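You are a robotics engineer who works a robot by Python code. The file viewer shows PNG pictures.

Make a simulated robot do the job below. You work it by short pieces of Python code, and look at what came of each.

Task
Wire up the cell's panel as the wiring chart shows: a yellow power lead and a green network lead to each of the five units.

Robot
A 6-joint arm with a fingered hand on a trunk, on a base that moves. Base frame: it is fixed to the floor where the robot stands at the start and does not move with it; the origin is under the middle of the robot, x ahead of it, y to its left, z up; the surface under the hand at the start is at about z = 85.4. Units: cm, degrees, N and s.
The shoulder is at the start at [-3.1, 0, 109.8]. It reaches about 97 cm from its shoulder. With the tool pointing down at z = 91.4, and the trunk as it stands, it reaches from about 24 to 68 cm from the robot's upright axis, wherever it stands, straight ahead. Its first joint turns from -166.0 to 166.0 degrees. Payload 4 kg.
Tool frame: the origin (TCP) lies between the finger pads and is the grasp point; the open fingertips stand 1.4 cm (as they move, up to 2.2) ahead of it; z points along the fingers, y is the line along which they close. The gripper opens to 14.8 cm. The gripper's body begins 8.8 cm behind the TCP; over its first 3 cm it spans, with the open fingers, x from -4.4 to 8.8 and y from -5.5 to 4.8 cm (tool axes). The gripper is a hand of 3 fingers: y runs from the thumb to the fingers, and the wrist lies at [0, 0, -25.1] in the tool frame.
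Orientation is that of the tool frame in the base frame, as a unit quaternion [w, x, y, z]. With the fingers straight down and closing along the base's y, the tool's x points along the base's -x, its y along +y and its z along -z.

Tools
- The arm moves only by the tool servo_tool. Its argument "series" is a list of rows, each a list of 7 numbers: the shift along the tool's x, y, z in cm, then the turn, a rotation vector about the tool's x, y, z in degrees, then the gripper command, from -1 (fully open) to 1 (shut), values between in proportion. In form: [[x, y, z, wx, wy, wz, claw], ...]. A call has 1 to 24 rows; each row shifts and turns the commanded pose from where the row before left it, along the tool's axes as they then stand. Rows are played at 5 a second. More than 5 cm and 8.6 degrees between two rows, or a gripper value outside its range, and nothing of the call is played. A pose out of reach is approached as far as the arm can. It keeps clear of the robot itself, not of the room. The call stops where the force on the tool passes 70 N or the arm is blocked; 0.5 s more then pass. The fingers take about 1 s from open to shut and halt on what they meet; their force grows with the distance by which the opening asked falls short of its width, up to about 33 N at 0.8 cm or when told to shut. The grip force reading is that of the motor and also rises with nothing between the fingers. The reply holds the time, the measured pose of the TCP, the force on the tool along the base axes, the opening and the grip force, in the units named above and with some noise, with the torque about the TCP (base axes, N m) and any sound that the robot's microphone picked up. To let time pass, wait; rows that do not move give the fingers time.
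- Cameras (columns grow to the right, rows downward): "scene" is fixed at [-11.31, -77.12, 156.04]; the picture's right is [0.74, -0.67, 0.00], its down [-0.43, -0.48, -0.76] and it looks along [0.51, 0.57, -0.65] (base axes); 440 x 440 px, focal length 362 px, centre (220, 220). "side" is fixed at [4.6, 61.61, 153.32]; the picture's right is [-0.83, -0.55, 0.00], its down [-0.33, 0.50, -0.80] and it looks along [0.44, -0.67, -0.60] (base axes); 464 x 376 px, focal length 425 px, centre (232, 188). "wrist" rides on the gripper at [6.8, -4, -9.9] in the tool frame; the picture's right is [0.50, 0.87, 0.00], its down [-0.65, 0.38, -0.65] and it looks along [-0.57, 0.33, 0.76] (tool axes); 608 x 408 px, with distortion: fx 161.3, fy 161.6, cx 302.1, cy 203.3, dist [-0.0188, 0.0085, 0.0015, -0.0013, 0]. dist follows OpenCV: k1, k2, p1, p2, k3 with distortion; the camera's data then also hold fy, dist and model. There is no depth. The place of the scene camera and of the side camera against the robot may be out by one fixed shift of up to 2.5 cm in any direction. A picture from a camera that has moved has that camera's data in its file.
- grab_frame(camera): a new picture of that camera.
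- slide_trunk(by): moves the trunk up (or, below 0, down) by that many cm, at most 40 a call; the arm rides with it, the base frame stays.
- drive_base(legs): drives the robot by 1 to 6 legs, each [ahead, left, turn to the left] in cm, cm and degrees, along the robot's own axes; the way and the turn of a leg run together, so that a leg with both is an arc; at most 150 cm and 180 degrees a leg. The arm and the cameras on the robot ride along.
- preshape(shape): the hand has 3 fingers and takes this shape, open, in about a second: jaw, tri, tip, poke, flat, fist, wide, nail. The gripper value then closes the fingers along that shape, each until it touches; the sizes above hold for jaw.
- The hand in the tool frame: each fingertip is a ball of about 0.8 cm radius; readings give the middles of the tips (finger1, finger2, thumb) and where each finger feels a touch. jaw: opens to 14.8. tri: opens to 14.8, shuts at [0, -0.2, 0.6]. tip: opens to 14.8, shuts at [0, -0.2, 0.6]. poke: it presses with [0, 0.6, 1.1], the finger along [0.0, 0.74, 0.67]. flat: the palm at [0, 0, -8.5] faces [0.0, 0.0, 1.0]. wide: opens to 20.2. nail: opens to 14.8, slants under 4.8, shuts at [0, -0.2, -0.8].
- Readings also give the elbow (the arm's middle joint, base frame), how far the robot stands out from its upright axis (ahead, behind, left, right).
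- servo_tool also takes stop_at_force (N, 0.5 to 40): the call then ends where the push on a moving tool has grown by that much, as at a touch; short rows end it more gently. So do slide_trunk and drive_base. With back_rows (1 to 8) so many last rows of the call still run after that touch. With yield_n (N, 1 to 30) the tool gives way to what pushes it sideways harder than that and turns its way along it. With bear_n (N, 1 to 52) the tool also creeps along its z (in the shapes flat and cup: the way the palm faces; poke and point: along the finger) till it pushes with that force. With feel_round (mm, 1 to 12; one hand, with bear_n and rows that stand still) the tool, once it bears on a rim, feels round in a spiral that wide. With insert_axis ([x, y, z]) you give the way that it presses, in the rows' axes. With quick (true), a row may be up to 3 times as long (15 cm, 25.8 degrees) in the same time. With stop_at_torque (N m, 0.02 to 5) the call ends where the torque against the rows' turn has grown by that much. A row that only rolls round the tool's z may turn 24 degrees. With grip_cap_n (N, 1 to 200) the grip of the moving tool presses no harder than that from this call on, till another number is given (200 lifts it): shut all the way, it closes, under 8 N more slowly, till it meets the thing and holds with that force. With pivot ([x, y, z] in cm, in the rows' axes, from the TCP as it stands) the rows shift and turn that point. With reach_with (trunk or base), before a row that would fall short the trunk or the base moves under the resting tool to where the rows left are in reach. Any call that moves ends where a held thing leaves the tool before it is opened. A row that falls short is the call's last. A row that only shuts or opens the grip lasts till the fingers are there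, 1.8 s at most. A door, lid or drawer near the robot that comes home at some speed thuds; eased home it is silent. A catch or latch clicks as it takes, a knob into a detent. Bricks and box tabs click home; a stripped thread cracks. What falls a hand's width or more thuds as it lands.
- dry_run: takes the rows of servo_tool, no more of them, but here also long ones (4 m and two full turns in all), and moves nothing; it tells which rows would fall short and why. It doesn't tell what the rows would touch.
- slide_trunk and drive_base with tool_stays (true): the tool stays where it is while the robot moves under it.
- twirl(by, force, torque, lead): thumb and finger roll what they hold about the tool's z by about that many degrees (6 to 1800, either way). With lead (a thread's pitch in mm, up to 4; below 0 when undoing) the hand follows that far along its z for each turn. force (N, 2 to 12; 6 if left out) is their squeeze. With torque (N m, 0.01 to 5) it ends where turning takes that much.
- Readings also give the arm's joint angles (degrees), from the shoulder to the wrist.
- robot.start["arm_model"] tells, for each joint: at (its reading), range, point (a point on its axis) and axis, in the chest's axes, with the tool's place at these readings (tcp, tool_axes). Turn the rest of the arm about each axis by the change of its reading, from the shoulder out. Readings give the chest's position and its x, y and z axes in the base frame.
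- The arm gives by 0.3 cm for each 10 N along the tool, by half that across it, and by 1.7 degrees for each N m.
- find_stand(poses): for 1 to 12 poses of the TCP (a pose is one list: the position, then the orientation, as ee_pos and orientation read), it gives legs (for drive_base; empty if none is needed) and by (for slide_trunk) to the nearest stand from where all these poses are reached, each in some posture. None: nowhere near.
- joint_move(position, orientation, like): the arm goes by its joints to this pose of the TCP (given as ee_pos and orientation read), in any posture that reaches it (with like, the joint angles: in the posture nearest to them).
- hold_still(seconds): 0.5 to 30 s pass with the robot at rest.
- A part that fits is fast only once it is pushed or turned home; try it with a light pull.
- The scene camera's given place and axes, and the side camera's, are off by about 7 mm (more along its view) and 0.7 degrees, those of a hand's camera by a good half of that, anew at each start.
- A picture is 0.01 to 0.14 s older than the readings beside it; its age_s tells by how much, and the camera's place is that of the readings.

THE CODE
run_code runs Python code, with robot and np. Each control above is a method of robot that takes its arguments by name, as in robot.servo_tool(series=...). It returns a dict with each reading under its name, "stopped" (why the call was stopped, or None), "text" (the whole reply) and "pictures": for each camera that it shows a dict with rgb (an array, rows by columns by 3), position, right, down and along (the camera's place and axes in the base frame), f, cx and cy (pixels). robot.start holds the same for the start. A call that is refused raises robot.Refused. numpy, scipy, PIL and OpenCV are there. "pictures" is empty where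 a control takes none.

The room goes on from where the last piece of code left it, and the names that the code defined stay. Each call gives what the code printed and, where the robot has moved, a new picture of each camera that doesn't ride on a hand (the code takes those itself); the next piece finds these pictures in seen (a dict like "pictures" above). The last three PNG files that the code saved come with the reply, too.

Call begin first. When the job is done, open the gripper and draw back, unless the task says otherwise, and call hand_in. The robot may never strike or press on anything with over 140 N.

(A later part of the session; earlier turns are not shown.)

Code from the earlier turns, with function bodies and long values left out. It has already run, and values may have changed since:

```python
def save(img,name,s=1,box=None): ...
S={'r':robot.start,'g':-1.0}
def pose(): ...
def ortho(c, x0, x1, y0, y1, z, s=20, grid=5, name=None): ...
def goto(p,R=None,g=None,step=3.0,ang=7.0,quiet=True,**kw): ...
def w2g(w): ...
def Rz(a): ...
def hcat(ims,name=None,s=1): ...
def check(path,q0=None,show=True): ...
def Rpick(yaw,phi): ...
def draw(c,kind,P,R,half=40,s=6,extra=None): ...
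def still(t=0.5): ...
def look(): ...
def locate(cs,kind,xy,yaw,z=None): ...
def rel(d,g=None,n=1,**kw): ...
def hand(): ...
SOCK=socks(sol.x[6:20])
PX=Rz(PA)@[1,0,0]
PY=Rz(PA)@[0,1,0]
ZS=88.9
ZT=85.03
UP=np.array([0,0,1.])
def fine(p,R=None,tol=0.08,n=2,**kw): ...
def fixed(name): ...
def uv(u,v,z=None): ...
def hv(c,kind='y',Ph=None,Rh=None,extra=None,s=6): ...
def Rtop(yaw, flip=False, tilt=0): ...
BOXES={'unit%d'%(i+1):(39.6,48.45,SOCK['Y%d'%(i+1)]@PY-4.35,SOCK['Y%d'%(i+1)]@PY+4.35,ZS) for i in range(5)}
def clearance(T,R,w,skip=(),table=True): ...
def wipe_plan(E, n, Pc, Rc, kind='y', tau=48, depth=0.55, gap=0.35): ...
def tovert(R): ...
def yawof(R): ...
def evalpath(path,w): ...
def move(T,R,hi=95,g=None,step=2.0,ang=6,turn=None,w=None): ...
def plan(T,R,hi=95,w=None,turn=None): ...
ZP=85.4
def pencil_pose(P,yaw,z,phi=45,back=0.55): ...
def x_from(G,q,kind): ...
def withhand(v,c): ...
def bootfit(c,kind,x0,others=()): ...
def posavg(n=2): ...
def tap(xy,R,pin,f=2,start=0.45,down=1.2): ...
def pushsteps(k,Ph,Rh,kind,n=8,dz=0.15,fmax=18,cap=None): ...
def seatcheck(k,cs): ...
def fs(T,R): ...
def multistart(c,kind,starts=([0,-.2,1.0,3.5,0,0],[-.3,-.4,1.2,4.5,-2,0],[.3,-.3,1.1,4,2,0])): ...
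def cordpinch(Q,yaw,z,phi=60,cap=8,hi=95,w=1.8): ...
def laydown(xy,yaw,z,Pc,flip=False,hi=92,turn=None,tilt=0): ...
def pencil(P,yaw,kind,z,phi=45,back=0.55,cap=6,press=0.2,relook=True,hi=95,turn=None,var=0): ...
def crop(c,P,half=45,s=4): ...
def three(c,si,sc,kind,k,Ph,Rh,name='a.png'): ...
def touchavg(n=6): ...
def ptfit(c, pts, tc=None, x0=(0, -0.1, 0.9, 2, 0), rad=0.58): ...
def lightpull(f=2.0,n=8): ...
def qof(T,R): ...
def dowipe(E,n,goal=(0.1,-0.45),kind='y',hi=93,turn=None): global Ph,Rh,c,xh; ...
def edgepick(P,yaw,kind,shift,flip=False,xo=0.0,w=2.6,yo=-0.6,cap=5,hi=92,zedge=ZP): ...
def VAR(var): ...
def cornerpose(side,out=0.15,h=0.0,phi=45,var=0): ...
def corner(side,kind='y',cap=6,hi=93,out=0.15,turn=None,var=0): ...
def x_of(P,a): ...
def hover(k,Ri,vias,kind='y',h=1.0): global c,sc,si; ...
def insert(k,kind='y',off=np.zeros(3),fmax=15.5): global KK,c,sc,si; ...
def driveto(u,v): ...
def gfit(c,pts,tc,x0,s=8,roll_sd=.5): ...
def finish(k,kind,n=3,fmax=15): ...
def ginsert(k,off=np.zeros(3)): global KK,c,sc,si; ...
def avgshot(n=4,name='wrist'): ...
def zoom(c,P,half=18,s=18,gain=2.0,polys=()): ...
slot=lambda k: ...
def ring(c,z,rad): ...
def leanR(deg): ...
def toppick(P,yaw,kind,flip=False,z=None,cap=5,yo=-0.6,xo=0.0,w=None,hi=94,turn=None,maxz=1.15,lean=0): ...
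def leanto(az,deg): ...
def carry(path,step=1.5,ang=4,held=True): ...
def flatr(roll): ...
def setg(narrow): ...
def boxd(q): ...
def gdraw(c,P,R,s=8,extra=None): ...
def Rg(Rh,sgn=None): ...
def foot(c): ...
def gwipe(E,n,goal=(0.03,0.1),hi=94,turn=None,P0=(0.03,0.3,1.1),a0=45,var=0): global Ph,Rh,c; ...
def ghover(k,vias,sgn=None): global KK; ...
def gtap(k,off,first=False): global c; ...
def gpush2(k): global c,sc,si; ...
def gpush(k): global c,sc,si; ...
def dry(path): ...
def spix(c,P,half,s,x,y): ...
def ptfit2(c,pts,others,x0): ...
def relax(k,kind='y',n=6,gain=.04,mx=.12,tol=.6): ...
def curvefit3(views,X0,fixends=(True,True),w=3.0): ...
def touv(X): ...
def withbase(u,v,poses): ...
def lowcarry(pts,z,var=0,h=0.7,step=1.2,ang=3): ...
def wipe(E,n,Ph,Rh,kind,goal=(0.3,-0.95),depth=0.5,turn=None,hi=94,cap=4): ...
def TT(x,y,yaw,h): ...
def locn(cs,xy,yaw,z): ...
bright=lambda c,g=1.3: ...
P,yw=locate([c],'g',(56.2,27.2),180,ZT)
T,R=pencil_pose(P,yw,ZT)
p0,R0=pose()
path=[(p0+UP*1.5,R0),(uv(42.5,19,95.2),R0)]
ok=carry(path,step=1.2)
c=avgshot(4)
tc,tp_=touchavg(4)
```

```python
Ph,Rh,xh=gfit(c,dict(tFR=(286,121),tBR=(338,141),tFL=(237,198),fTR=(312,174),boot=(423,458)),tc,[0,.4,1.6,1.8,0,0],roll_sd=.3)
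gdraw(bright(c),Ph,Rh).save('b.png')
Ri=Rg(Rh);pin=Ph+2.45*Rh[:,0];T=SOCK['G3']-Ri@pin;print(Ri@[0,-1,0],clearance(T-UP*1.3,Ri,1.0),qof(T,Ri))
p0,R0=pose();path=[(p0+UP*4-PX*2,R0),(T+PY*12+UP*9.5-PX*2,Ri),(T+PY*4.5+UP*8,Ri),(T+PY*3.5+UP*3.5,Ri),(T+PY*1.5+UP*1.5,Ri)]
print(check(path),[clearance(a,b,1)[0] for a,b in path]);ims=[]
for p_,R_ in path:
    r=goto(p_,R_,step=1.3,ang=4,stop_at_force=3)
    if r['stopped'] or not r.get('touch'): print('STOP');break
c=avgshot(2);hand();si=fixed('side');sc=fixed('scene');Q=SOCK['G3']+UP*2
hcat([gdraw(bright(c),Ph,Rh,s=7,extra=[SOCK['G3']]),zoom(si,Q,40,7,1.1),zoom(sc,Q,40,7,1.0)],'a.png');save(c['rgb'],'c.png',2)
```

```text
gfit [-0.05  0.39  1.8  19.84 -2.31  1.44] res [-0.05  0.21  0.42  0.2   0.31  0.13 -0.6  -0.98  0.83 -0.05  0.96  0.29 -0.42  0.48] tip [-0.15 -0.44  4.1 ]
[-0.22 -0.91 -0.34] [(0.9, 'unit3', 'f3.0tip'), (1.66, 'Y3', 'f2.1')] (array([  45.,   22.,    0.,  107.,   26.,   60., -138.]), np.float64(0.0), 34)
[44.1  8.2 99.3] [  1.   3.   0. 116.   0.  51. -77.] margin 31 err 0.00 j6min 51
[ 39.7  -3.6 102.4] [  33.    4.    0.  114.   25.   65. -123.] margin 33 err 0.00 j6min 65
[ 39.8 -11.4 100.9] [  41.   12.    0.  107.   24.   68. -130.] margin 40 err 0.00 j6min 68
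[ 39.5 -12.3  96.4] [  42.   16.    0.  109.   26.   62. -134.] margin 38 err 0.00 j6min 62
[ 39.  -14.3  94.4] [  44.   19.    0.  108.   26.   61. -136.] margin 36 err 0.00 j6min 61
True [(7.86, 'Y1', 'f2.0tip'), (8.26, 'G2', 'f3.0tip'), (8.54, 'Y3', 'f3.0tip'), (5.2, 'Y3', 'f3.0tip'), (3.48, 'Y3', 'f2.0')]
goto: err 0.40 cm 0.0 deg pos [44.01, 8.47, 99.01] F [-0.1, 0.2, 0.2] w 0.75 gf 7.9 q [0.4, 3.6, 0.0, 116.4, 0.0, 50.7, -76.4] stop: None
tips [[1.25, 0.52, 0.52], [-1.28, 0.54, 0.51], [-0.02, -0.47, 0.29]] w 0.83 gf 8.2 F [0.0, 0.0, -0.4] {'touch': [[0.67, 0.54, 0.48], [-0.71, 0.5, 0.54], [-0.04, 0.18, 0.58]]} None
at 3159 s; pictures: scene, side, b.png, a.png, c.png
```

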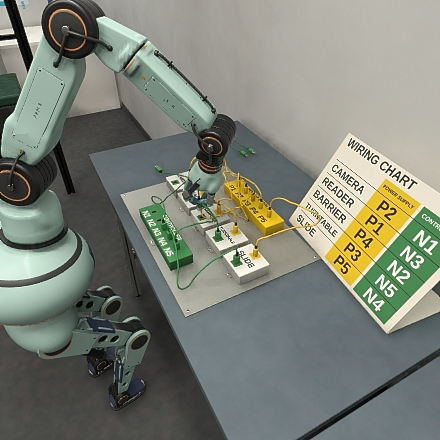

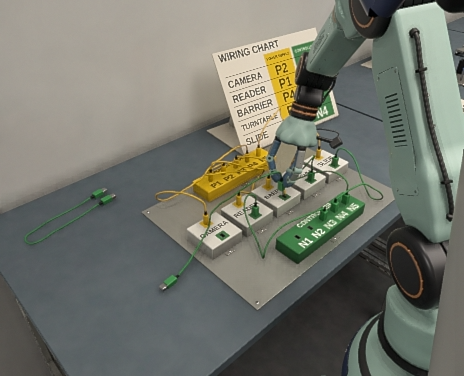

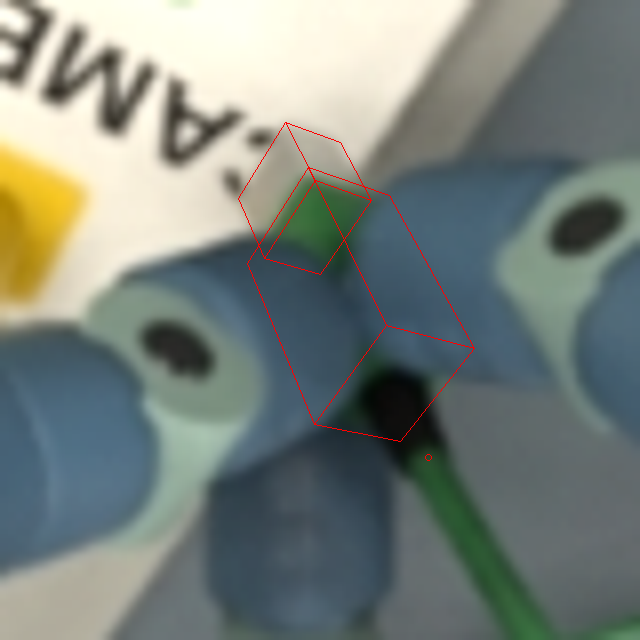

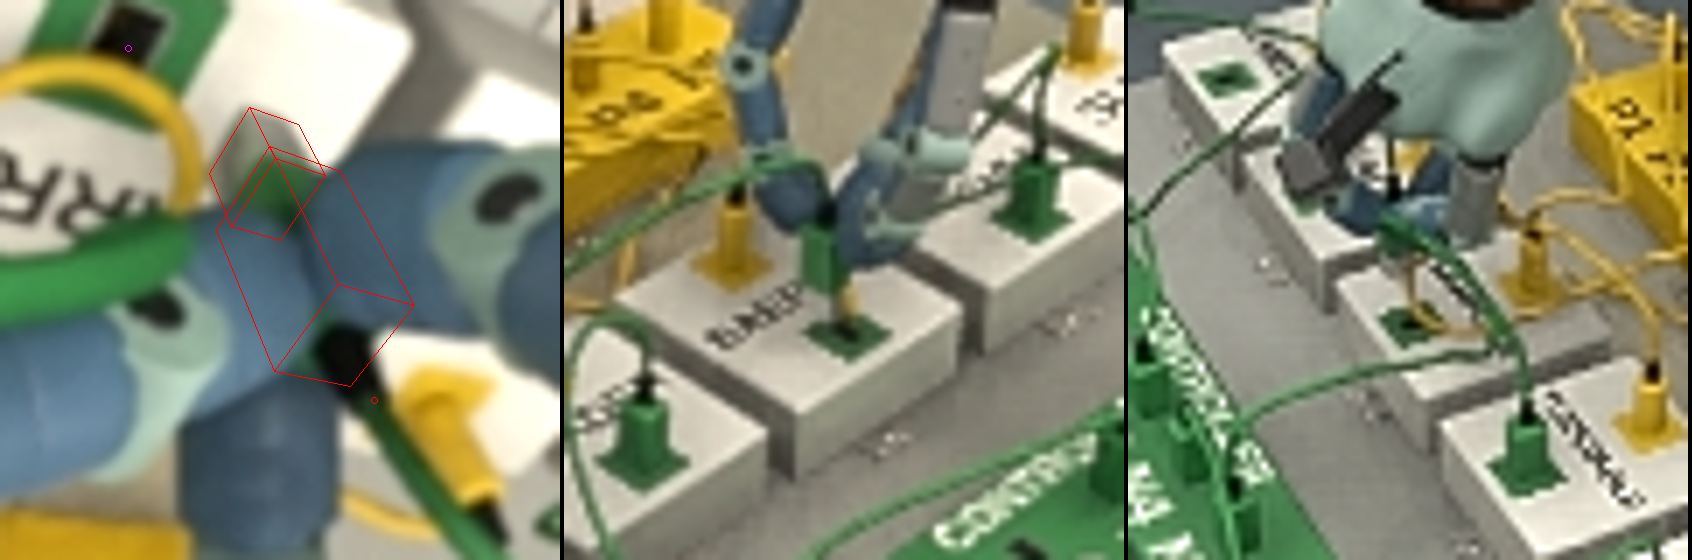

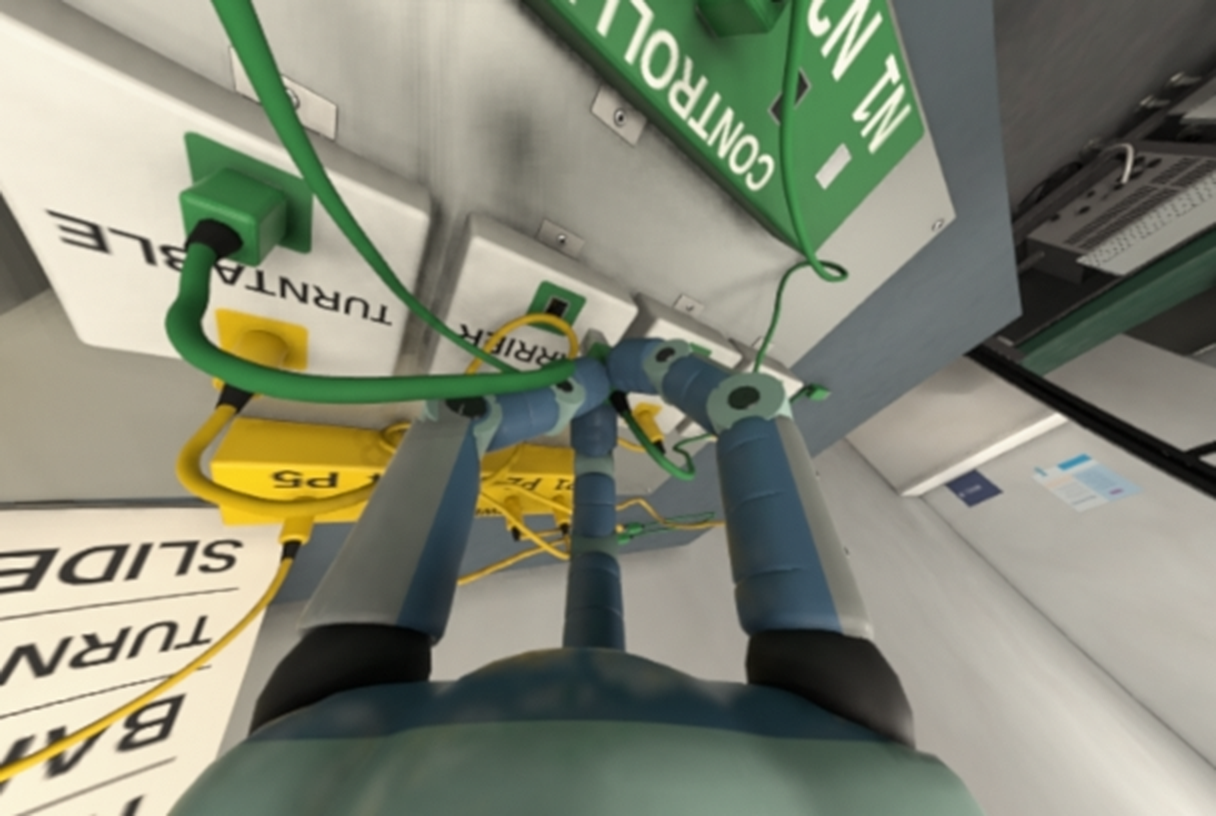

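```python
Ta=T+PY*2.8+UP*.2+PX*.3;Tb=T-PY*3.0+UP*.2+PX*.6
print([clearance(a,Ri,1.0) for a in (Ta,T,Tb)],check([(Ta,Ri),(Tb,Ri)],show=False))
r=goto(Ta+UP*1.2,Ri,step=.6,stop_at_force=3);r=fine(Ta,Ri,step=.4,n=1,stop_at_force=2);ims=[gdraw(bright(look()),Ph,Rh,s=5,extra=[SOCK['G3']])]
if not r['stopped']:
    r=goto(Tb,Ri,step=.4,stop_at_force=3);c=look();hand();ims.append(gdraw(bright(c),Ph,Rh,s=5,extra=[SOCK['G3']]));sc=fixed('scene');ims.append(zoom(sc,Q,28,7,1.0))
    r=goto(T+UP*.3+PY*.2,Ri,step=.4,stop_at_force=3);c=look();hand();ims.append(gdraw(bright(c),Ph,Rh,s=5,extra=[SOCK['G3']]));sc=fixed('scene');si=fixed('side')
    hcat([zoom(sc,Q,28,9,1.0),zoom(si,Q,28,9,1.1),zoom(c,SOCK['G3'],40,6,1.2)],'b.png')
hcat(ims,'a.png')
```

```text
[[(2.4, 'unit3', 'f3.0tip'), (3.09, 'Y3', 'f2.0')], [(2.2, 'unit3', 'f3.0tip'), (2.4, 'Y3', 'f2.0')], [(1.48, 'G4', 'f3.1'), (2.48, 'unit3', 'f3.0tip')]] True
tips [[1.25, 0.52, 0.52], [-1.28, 0.54, 0.51], [-0.02, -0.47, 0.29]] w 0.79 gf 8.1 F [0.11, 0.55, -0.2] {'touch': [[0.71, 0.55, 0.56], [-0.78, 0.54, 0.49], [0.0, 0.2, 0.52]]} None
tips [[1.25, 0.52, 0.52], [-1.28, 0.54, 0.51], [-0.02, -0.47, 0.29]] w 0.79 gf 8.0 F [-0.14, -0.03, -0.12] {'touch': [[0.71, 0.53, 0.48], [-0.83, 0.48, 0.48], [-0.09, 0.14, 0.6]]} None
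at 3170 s; pictures: scene, side, b.png, a.png
```

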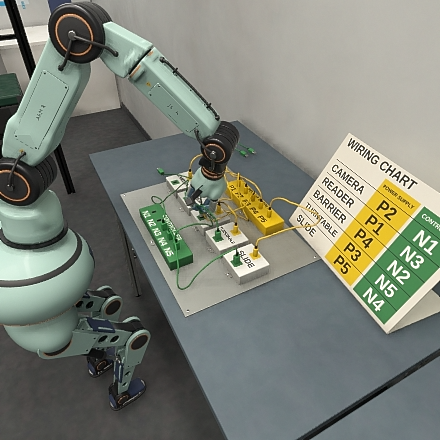

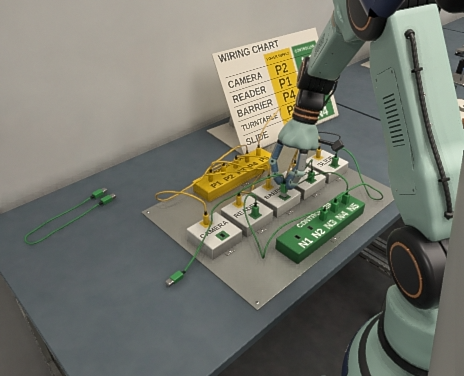

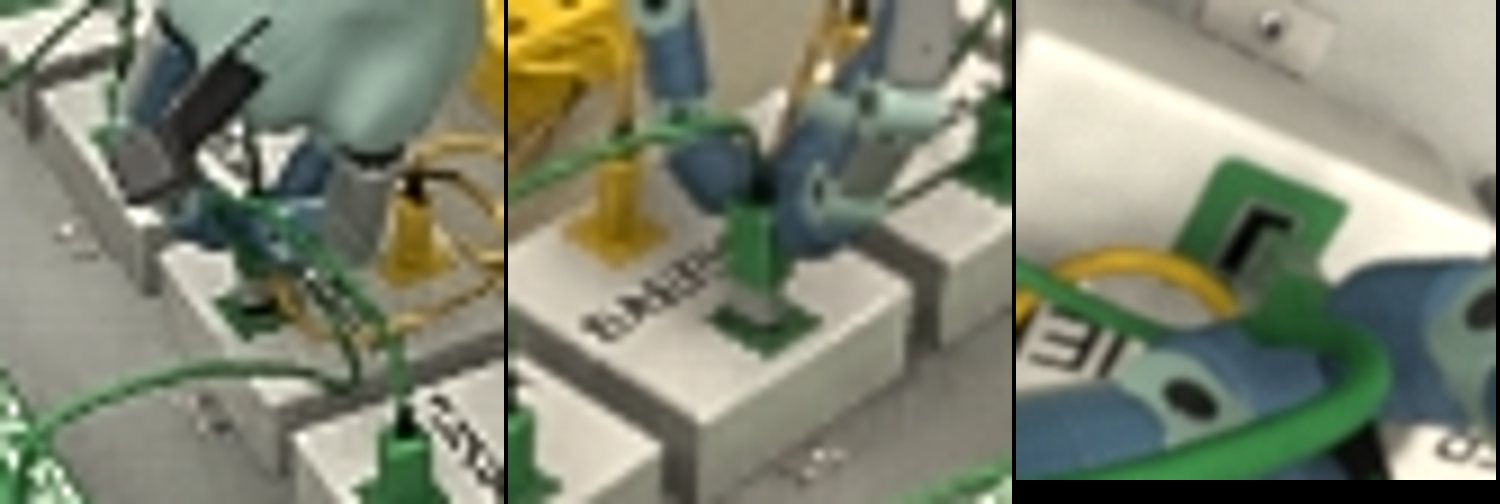

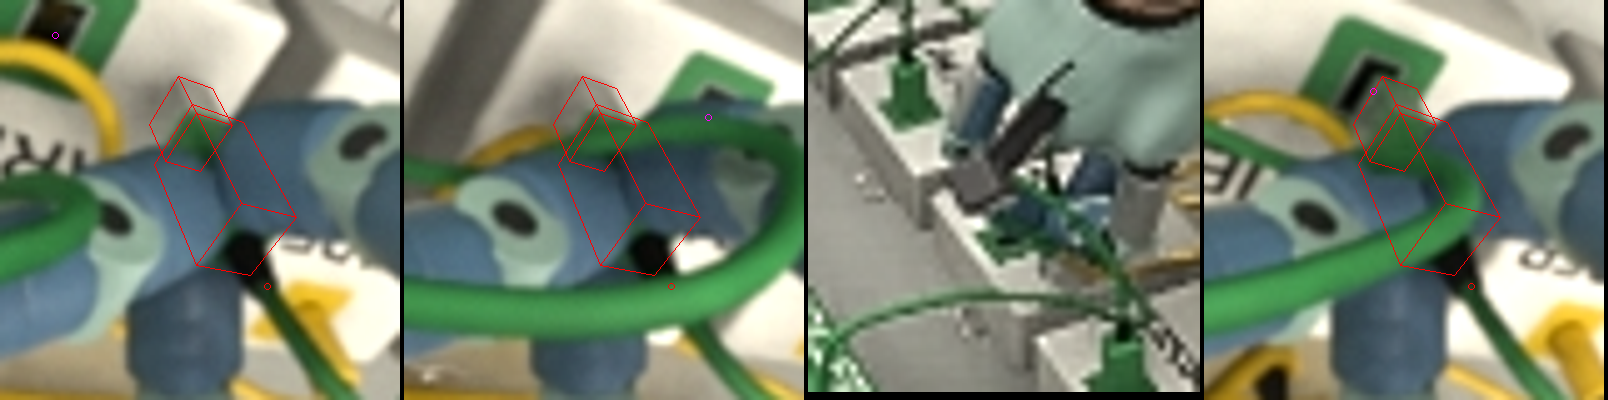

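```python
KK='G3';dz=tap((SOCK['G3']-PY*.1)[:2],Rg(Rh),Ph+2.45*Rh[:,0],f=2,start=0.35,down=1.1);c=avgshot();sc=avgshot(2,'scene')
hcat([zoom(c,SOCK['G3'],22,12,1.5),zoom(c,SOCK['G3'],22,12,1.5,[(slot('G3'),(255,0,255)),(foot(c),(255,0,0))]),zoom(sc,SOCK['G3'],18,14,1.0)],'a.png')
```

```text
tap at [-0.  -0.1] -> tip off [ 0.11 -0.03 -0.26] F [0.12 0.19 0.61] stopped
at 3176 s; pictures: scene, side, a.png
```

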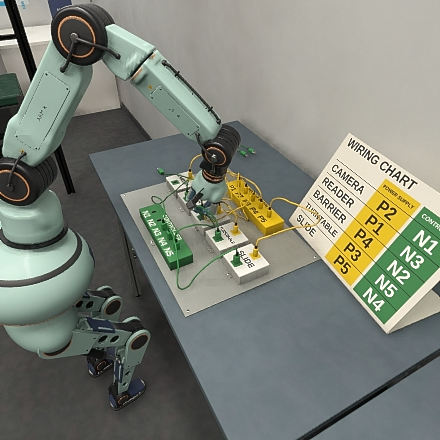

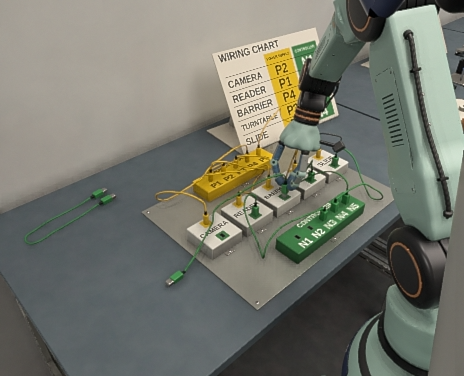

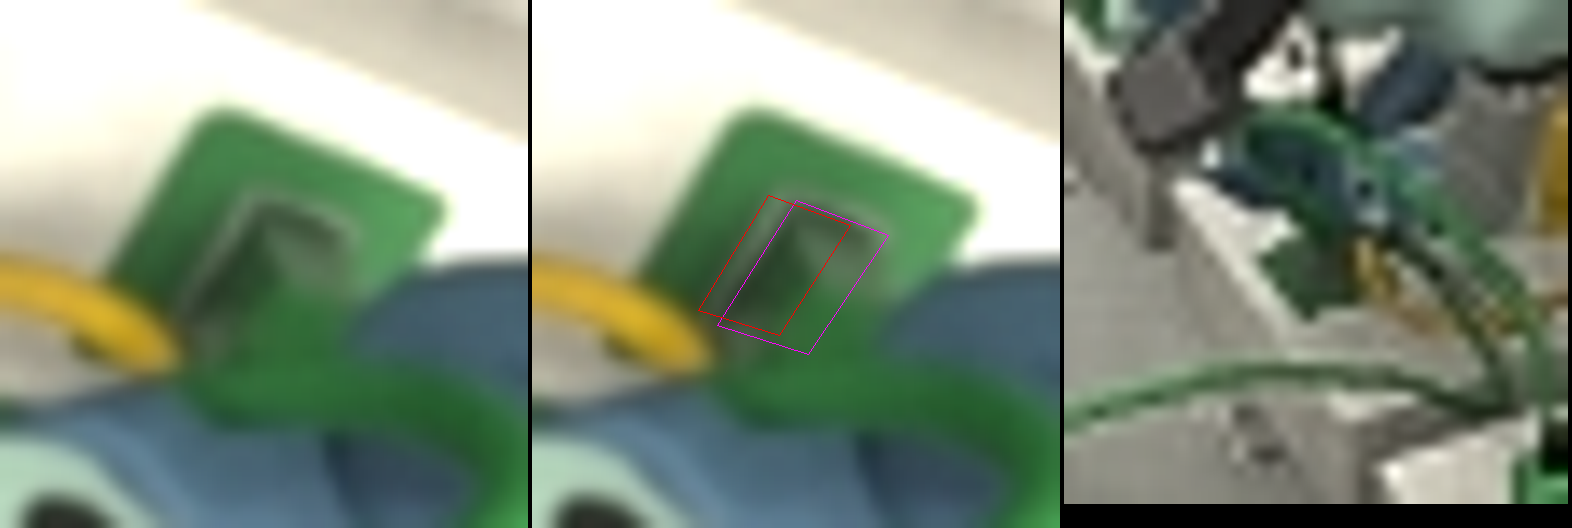

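```python
print(gpush('G3'));save(c['rgb'],'c.png',2)
```

```text
tip [ 0.1  -0.27 -0.42] F [-0.12  0.19  2.46] gf 7.8 tips [ 1.25  0.52  0.52 -1.28  0.54  0.51 -0.02 -0.47  0.29] []
tip [ 0.15 -0.29 -0.47] F [-0.21 -0.08  4.91] gf 8.2 tips [ 1.25  0.52  0.52 -1.28  0.54  0.51 -0.02 -0.47  0.29] []
tip [ 0.04 -0.25 -0.7 ] F [0.51 0.03 4.7 ] gf 7.8 tips [ 1.25  0.52  0.52 -1.28  0.54  0.51 -0.02 -0.47  0.29] []
tip [ 0.14 -0.29 -0.74] F [0.57 0.01 7.15] gf 7.9 tips [ 1.25  0.52  0.52 -1.28  0.54  0.51 -0.05 -0.3   0.31] []
tip [ 0.07 -0.23 -0.94] F [-0.05 -0.49  9.31] gf 8.0 tips [ 1.25  0.52  0.52 -1.28  0.54  0.51 -0.05 -0.3   0.31] []
deep 0.94
tip [ 0.03 -0.33 -0.96] F [ 0.77 -0.26 10.52] gf 12.2 tips [ 1.25  0.48  0.34 -1.28  0.54  0.51  0.03 -0.16  0.17] []
tip [ 0.19 -0.4  -1.06] F [-0.13 -1.08 14.17] gf 12.0 tips [ 1.25  0.48  0.34 -1.28  0.54  0.51  0.03 -0.16  0.17] []
tip [ 0.18 -0.39 -1.11] F [-0.14 -0.88 15.19] gf 12.4 tips [ 1.25  0.48  0.34 -1.28  0.54  0.51  0.03 -0.16  0.17] []
tip [ 0.18 -0.28 -1.41] F [-1.82 -0.97 16.29] gf 11.9 tips [ 1.36  0.55  0.53 -1.28  0.54  0.51  0.03 -0.16  0.17] []
tip [ 0.02 -0.3  -1.59] F [-0.64 -0.04 16.21] gf 11.9 tips [ 1.36  0.55  0.53 -1.28  0.54  0.51  0.03 -0.16  0.17] ['heard: snap']
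tip [ 0.1  -0.4  -1.68] F [-2.81 -0.65 17.39] gf 11.7 tips [ 1.31  0.46  0.51 -1.2   0.52  0.52  0.06 -0.11  0.22] []
pull F [-1.31, 0.95, -2.53] after 4 steps
True
at 3197 s; pictures: scene, side, a.png, c.png
```

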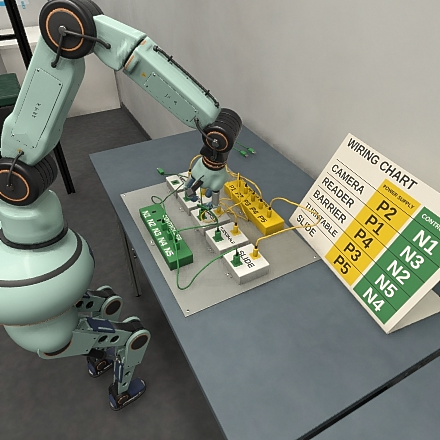

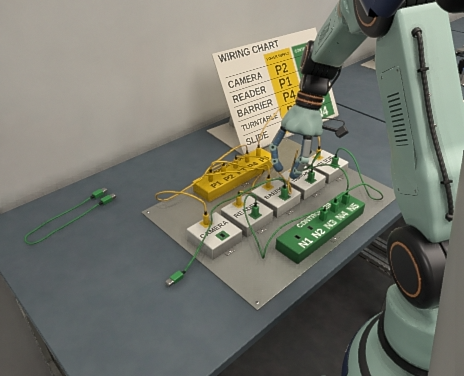

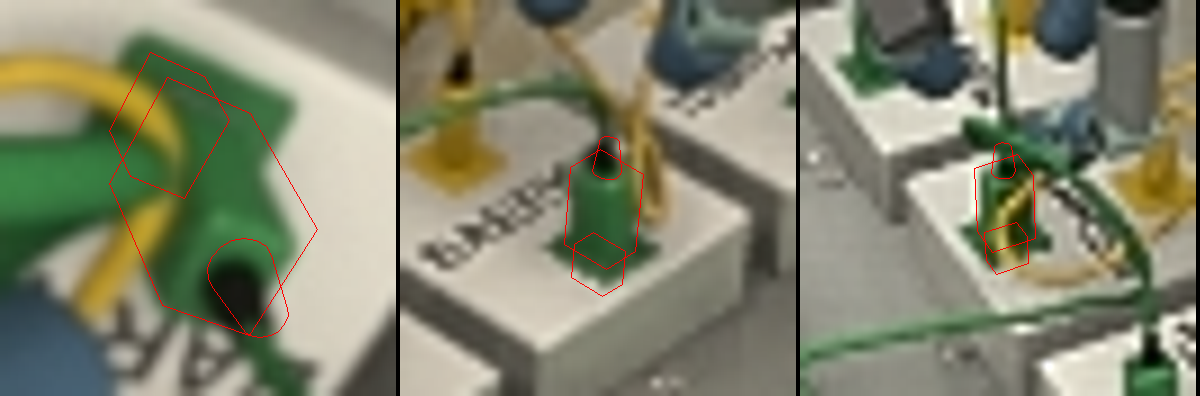

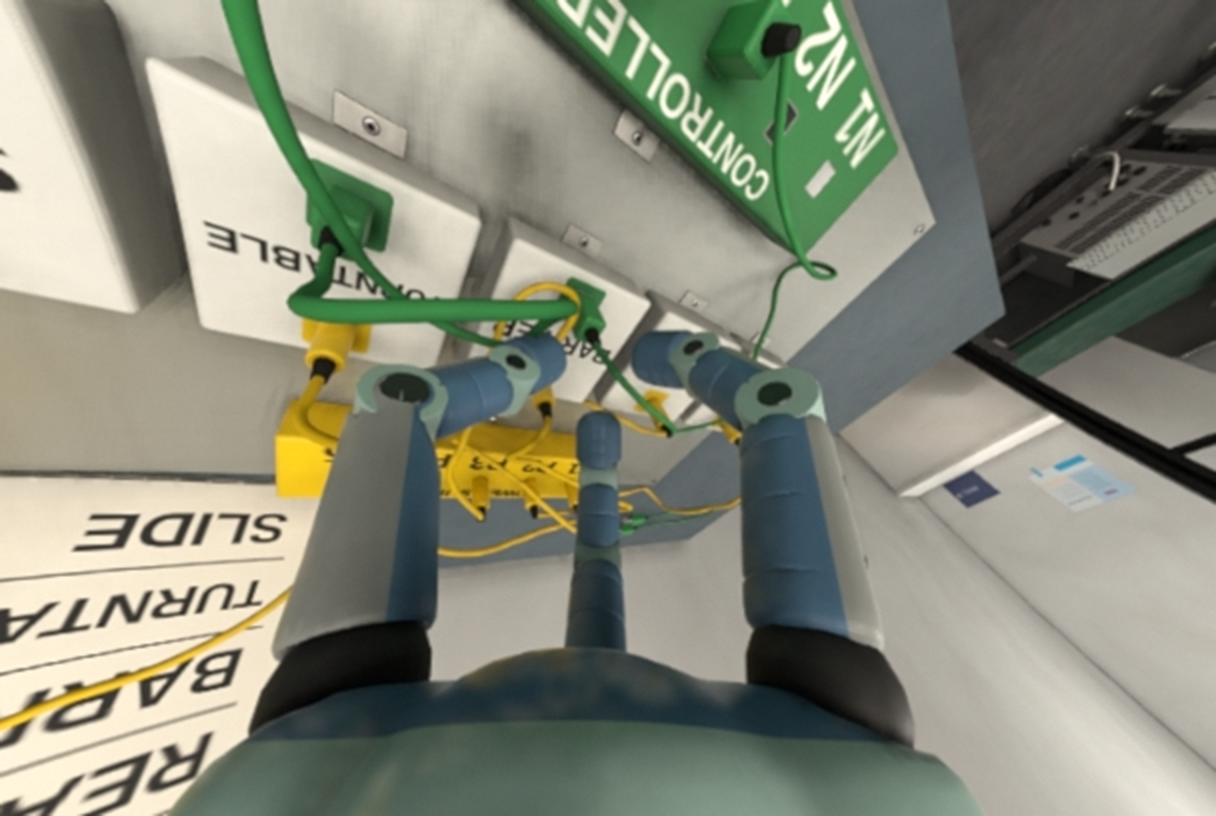

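```python
r=rel(UP*5+PY*2,None,5,stop_at_force=3);r=rel(UP*7,None,4,stop_at_force=3);hand()
move(np.array([47,16,96.]),Rtop(90),hi=108,g=w2g(7));c=avgshot(4);si=avgshot(2,'side');sc=avgshot(2,'scene')
hcat([ortho(c,38,56,10,28,ZT+.6,32,2),zoom(si,np.array([42,-3,90.]),85,4,1.1),zoom(sc,np.array([40,-10,90.]),50,6,1.0)],'a.png')
```

```text
tips [[2.01, 1.09, 0.62], [-2.04, 1.12, 0.57], [0.03, -2.26, 0.59]] w 3.03 gf 0.1 F [0.2, -1.0, 0.7] {} None
goto: err 0.40 cm 0.3 deg pos [47.3, 16.03, 107.73] F [-0.5, 0.0, -0.6] w 7.07 gf 0.0 q [-10.7, 3.3, 0.0, 100.9, -2.2, 66.5, 11.5] stop: None
at 3208 s; pictures: scene, side, a.png
```

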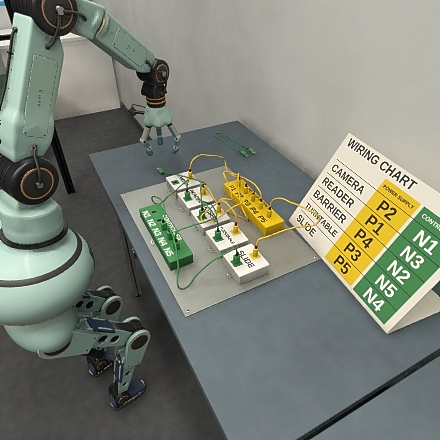

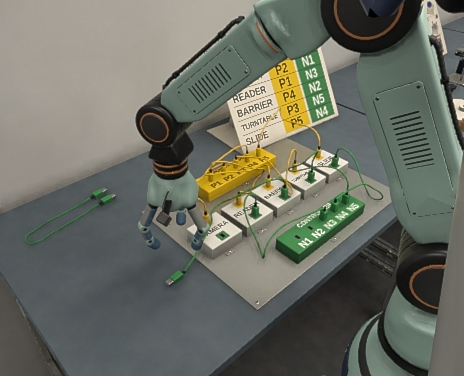

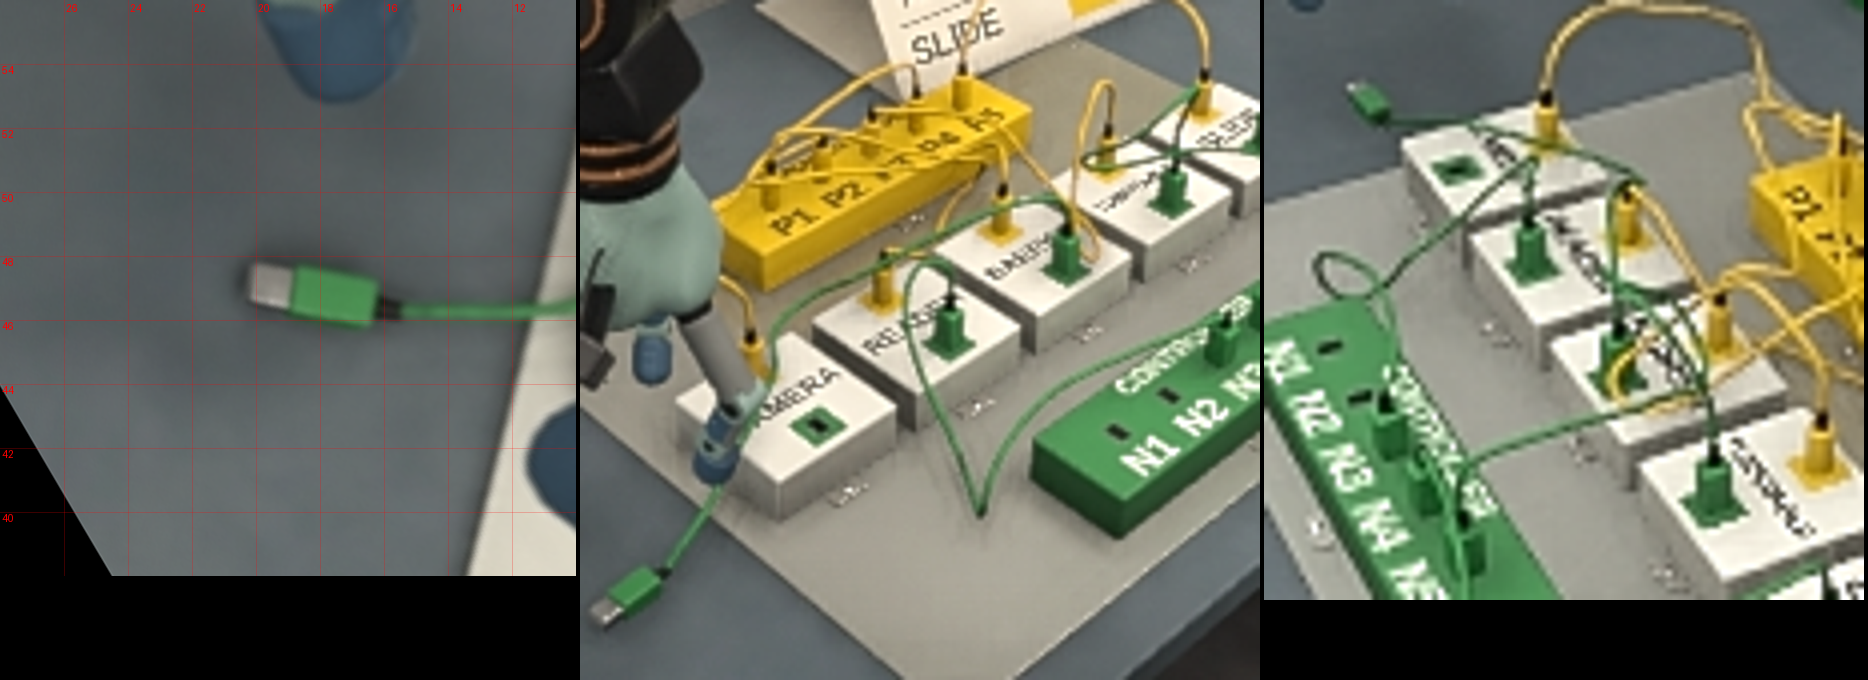

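```python
P,yw=locate([c],'g',(46.8,17.55),82,ZT)
for phi in (45,50,55):
    T,R=pencil_pose(P,yw,ZT,phi);print(phi,clearance(T,R,2.7,table=False),clearance(T,R,2.1,table=False),qof(T,R))
for (u_,v_,y_,z_) in ((33,27,100,ZT),(31,26,85,ZT),(32,18,140,ZP),(33,26,135,ZT),(35,27,165,ZT)):
    T,R=pencil_pose(uv(u_,v_),y_,z_);print((u_,v_,y_),clearance(T,R,2.7,table=False,skip=('panel',) if z_==ZP else ()),qof(T,R),np.linalg.norm((uv(u_,v_)-SOCK['G3'])[:2]))
```

```text
plug [46.68 17.57 85.61] yaw 79.1 rms 0.092
45 [(0.78, 'unit1', 'f1.2'), (1.21, 'panel', 'f2.1')] [(0.8, 'unit1', 'f1.2'), (1.3, 'panel', 'f2.1')] (array([  13.,   27.,    0.,  122., -110.,  -51., -153.]), np.float64(0.0), 19)
50 [(1.49, 'unit1', 'f1.2'), (1.6, 'panel', 'f2.1')] [(1.51, 'unit1', 'f1.2'), (1.68, 'panel', 'f2.1')] (array([  11.,   25.,    0.,  123., -113.,  -46., -148.]), np.float64(0.0), 24)
55 [(1.98, 'unit1', 'f1.2'), (1.99, 'panel', 'f2.1')] [(2.03, 'unit1', 'f1.2'), (2.06, 'panel', 'f2.1')] (array([   8.,   23.,    0.,  123., -118.,  -42., -141.]), np.float64(0.0), 24)
(33, 27, 100) [(0.3, 'panel', 'f2.1'), (1.16, 'unit1', 'f1.2')] (array([  13.,   26.,    0.,  125., -125.,  -56., -160.]), np.float64(0.0), 12) 32.793946878214065
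(31, 26, 85) [(0.13, 'panel', 'f2.1'), (2.08, 'unit1', 'f1.2')] (array([  16.,   22.,    0.,  137., -110.,  -51., -166.]), np.float64(0.0), 6) 32.408774503815295
(32, 18, 140) [(-0.68, 'unit1', 'f1.2'), (2.04, 'Y1', 'body')] (array([ 13.,  32.,   0., 109.,  21.,  73.,  11.]), np.float64(0.0), 38) 24.559644990399974
(33, 26, 135) [(-0.15, 'panel', 'f2.0'), (1.48, 'unit1', 'f2.2')] (array([  6.,  33.,   0., 108.,  29.,  70.,  19.]), np.float64(0.0), 39) 31.827763397319554
(35, 27, 165) [(0.77, 'panel', 'f2.1'), (1.01, 'unit1', 'f2.2')] (array([-4., 40.,  0., 92., 13., 82., 12.]), np.float64(0.0), 33) 32.343790901620245
at 3208 s; pictures: none, as the robot has not moved
```

```python
ok=pencil(P,yw,'g',ZT,phi=47,hi=100,cap=7);print(ok,S['r']['joint angles'])
```

```text
clear [(1.06, 'unit1', 'f1.2'), (1.36, 'panel', 'f2.1')]
plug [46.7  17.75 85.61] yaw 79.1 rms 0.109
down [0.73 0.84 2.62] [[1.28, 1.23, 1.5], [-1.26, 1.13, 1.59], None]
tips [[1.32, 0.61, 0.55], [-1.33, 0.75, 0.48], [-0.04, -0.64, 0.43]] w 0.85 gf 7.9 F [-0.2, -0.11, 0.14] {'touch': [[0.77, 0.6, 0.57], [-0.78, 0.71, 0.52], [-0.02, -0.13, 0.84]]} None
True [11.8, 23.5, 0.0, 122.6, 66.9, 49.6, 32.5]
at 3229 s; pictures: scene, side, a.png
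```

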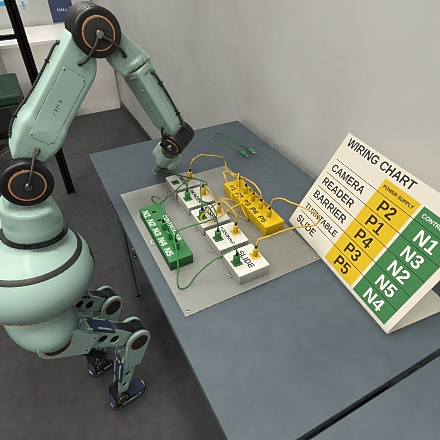

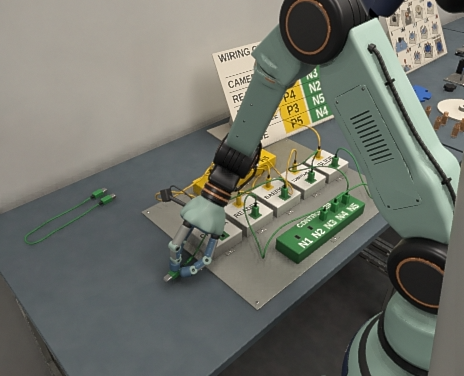

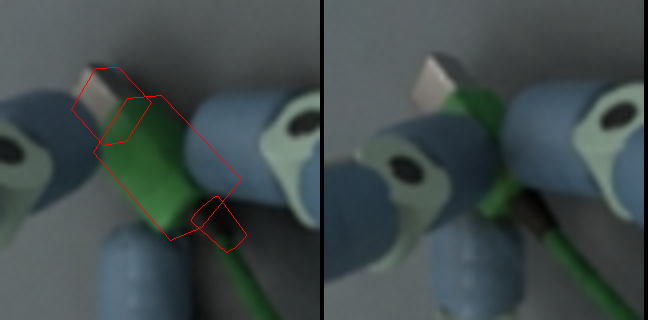

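```python
p0,R0=pose();path=[(p0+UP*4-PY*1.5,R0),(uv(39,22,97),Rpick(90,70)),(uv(36,16,97.5),Rtop(10))];print(check(path),[clearance(a,b,1)[0] for a,b in path]);ok=carry(path,step=1.5,ang=4)
print(ok,S['r']['contact_force'])
if ok:
    driveto(-2,10);still();hand();print(touv(pose()[0]))
    path=[(uv(29.5,12,96.5),Rtop(76)),(uv(29.3,10.5,95.5),Rtop(160))];print(check(path));ok=carry(path,step=1.5,ang=5);c=look();hand();si=fixed('side');hcat([hv(c,s=6),zoom(si,uv(35,8,92),70,5,1.1)],'a.png');save(c['rgb'],'c.png',2)
```

```text
[46.1 15.6 92.7] [ 14.  18.   0. 123.  62.  53.  38.] margin 24 err 0.00 j6min 53
[43.2 11.7 97. ] [  9.   6.   0. 120.  28.  51.  63.] margin 27 err 0.00 j6min 51
[38.8  6.6 97.5] [  4.  -2.   0. 127.   1.  45.  76.] margin 20 err 0.00 j6min 45
True [(4.55, 'unit1', 'f1.2'), (6.77, 'unit1', 'f1.0tip'), (7.53, 'unit1', 'f1.0tip')]
True [-0.4, -0.2, -1.2]
base [0.94, 10.18, -0.2] uv -1.6035557547877457 10.096762299929969 None
tips [[1.28, 0.59, 0.47], [-1.37, 0.74, 0.52], [0.07, -0.58, 0.48]] w 0.81 gf 6.7 F [-0.17, -0.09, -0.28] {'touch': [[0.68, 0.54, 0.56], [-0.82, 0.78, 0.53], [0.0, -0.17, 0.99]]} None
[30.36 16.44 97.56]
[31.5  4.3 96.5] [ 11.  -2.   0. 130.   3.  43.   1.] margin 17 err 0.00 j6min 43
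[31.   2.9 95.5] [ 14.  -1.   0. 131.   3.  41. -86.] margin 16 err 0.00 j6min 41
True
tips [[1.28, 0.59, 0.47], [-1.37, 0.74, 0.52], [0.07, -0.58, 0.48]] w 0.81 gf 7.0 F [-0.21, -0.01, -0.31] {'touch': [[0.71, 0.66, 0.6], [-0.78, 0.63, 0.46], [-0.01, -0.11, 0.88]]} None
at 3243 s; pictures: scene, side, a.png, c.png
```

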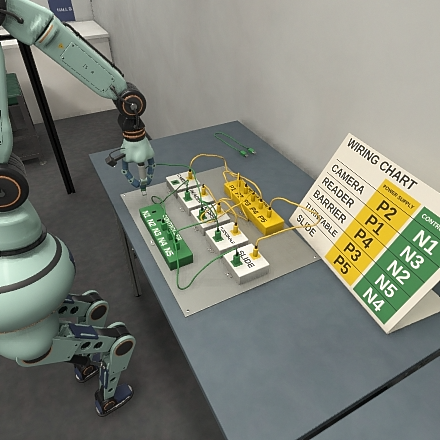

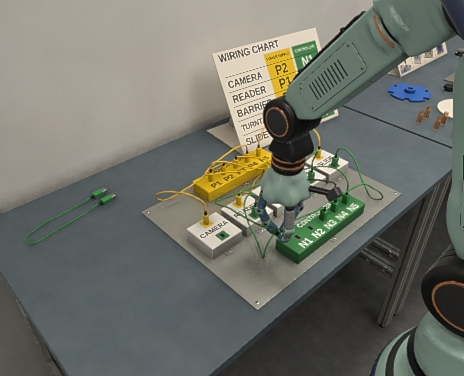

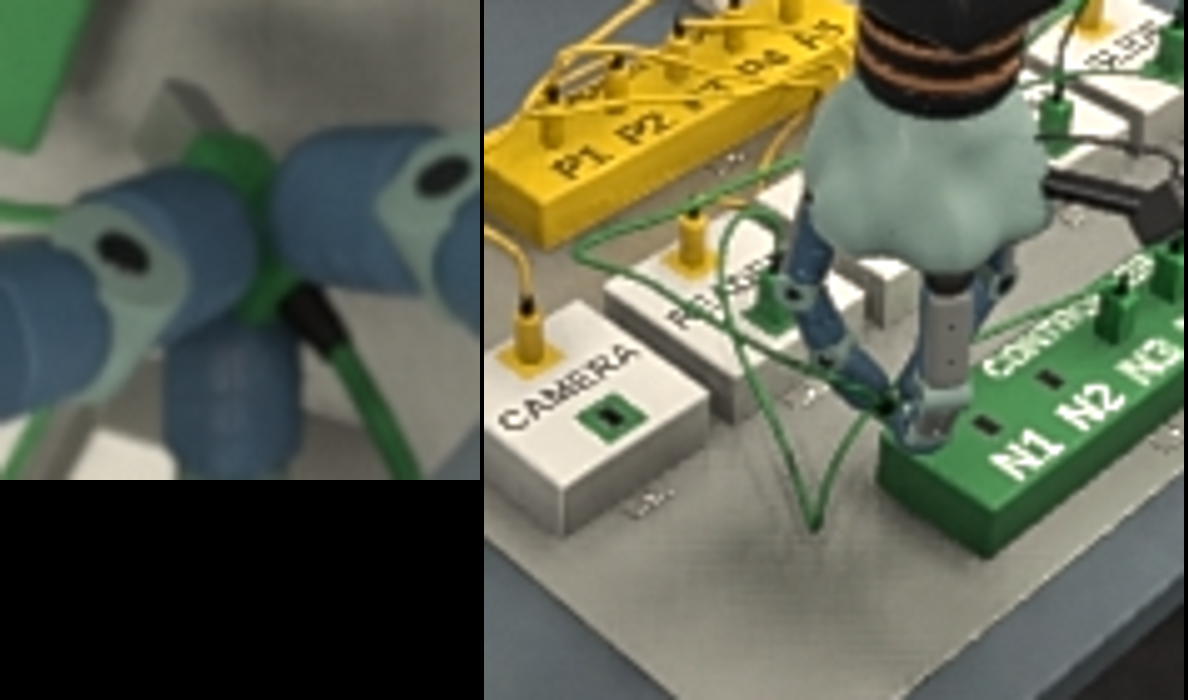

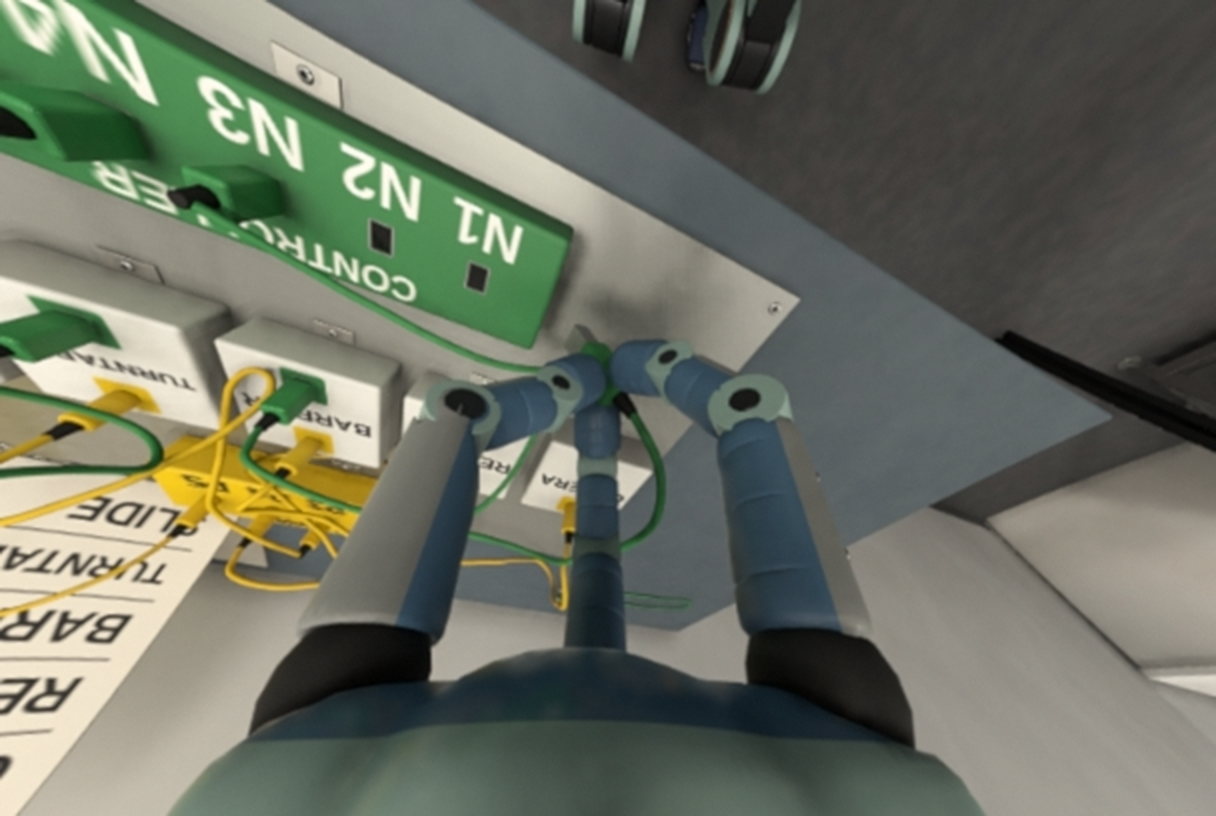

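```python
tc,_=touchavg(2)
Ph,Rh,xh=gfit(c,dict(tFR=(168,78),tBR=(208,92),tFL=(132,135),fTR=(207,132),boot=(338,350)),tc,[0,.2,1.4,3.5,0,0],s=6,roll_sd=.3)
ok=gwipe(uv(29.3,7.65,ZS),-PY,hi=94,P0=None);print(ok)
p0,R0=pose();path=[(p0+UP*2,R0),(uv(29.5,11,96.5),Rtop(76)),(uv(29.8,10,96),Rtop(-14))];print(check(path));ok=carry(path,step=1.5,ang=5)
c=avgshot(4);tc,tp_=touchavg(4);print(tc,tp_);hv(bright(c),s=8).save('a.png')
```

```text
gfit [-0.05  0.17  1.63 36.72  0.34  1.93] res [ 0.34  0.55  0.08 -0.97  0.28  0.99 -0.67 -1.34  0.43  0.37  0.31 -0.14 -0.12  0.64] tip [-0.04 -1.3   3.59]
wipe dist 1.40 [(1.75, 'ctl', 'f3.0tip'), (5.22, 'panel', 'f1.0tip')]
tips [[1.39, 0.48, 0.59], [-1.34, 0.58, 0.48], [0.01, -0.48, 0.41]] w 0.79 gf 4.3 F [0.35, 0.72, -0.07] {'touch': [[0.69, 0.59, 0.69], [-0.75, 0.61, 0.5], None]} None
tips [[1.23, 0.52, 0.51], [-1.37, 0.41, 0.51], [0.03, -0.39, 0.41]] w 0.8 gf 8.1 F [-0.2, 0.1, 0.19] {'touch': [[0.69, 0.47, 0.43], [-0.83, 0.49, 0.52], [-0.04, 0.16, 0.6]]} None
True
[31.   2.3 96.8] [ 15.  -3.   0. 130.   3.  43. -90.] margin 17 err 0.00 j6min 43
[31.3  3.4 96.5] [ 13.  -2.   0. 130.   3.  43.  -1.] margin 17 err 0.00 j6min 43
[31.3  2.3 96. ] [ 15.  -1.   0. 130.   4.  42.  87.] margin 17 err 0.00 j6min 42
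True
[[ 0.68  0.51  0.56]
 [-0.79  0.49  0.51]
 [ 0.06  0.16  0.59]] [[ 1.23  0.52  0.51]
 [-1.38  0.5   0.55]
 [ 0.03 -0.51  0.39]]
at 3267 s; pictures: scene, side, b.png, c.png, a.png
```

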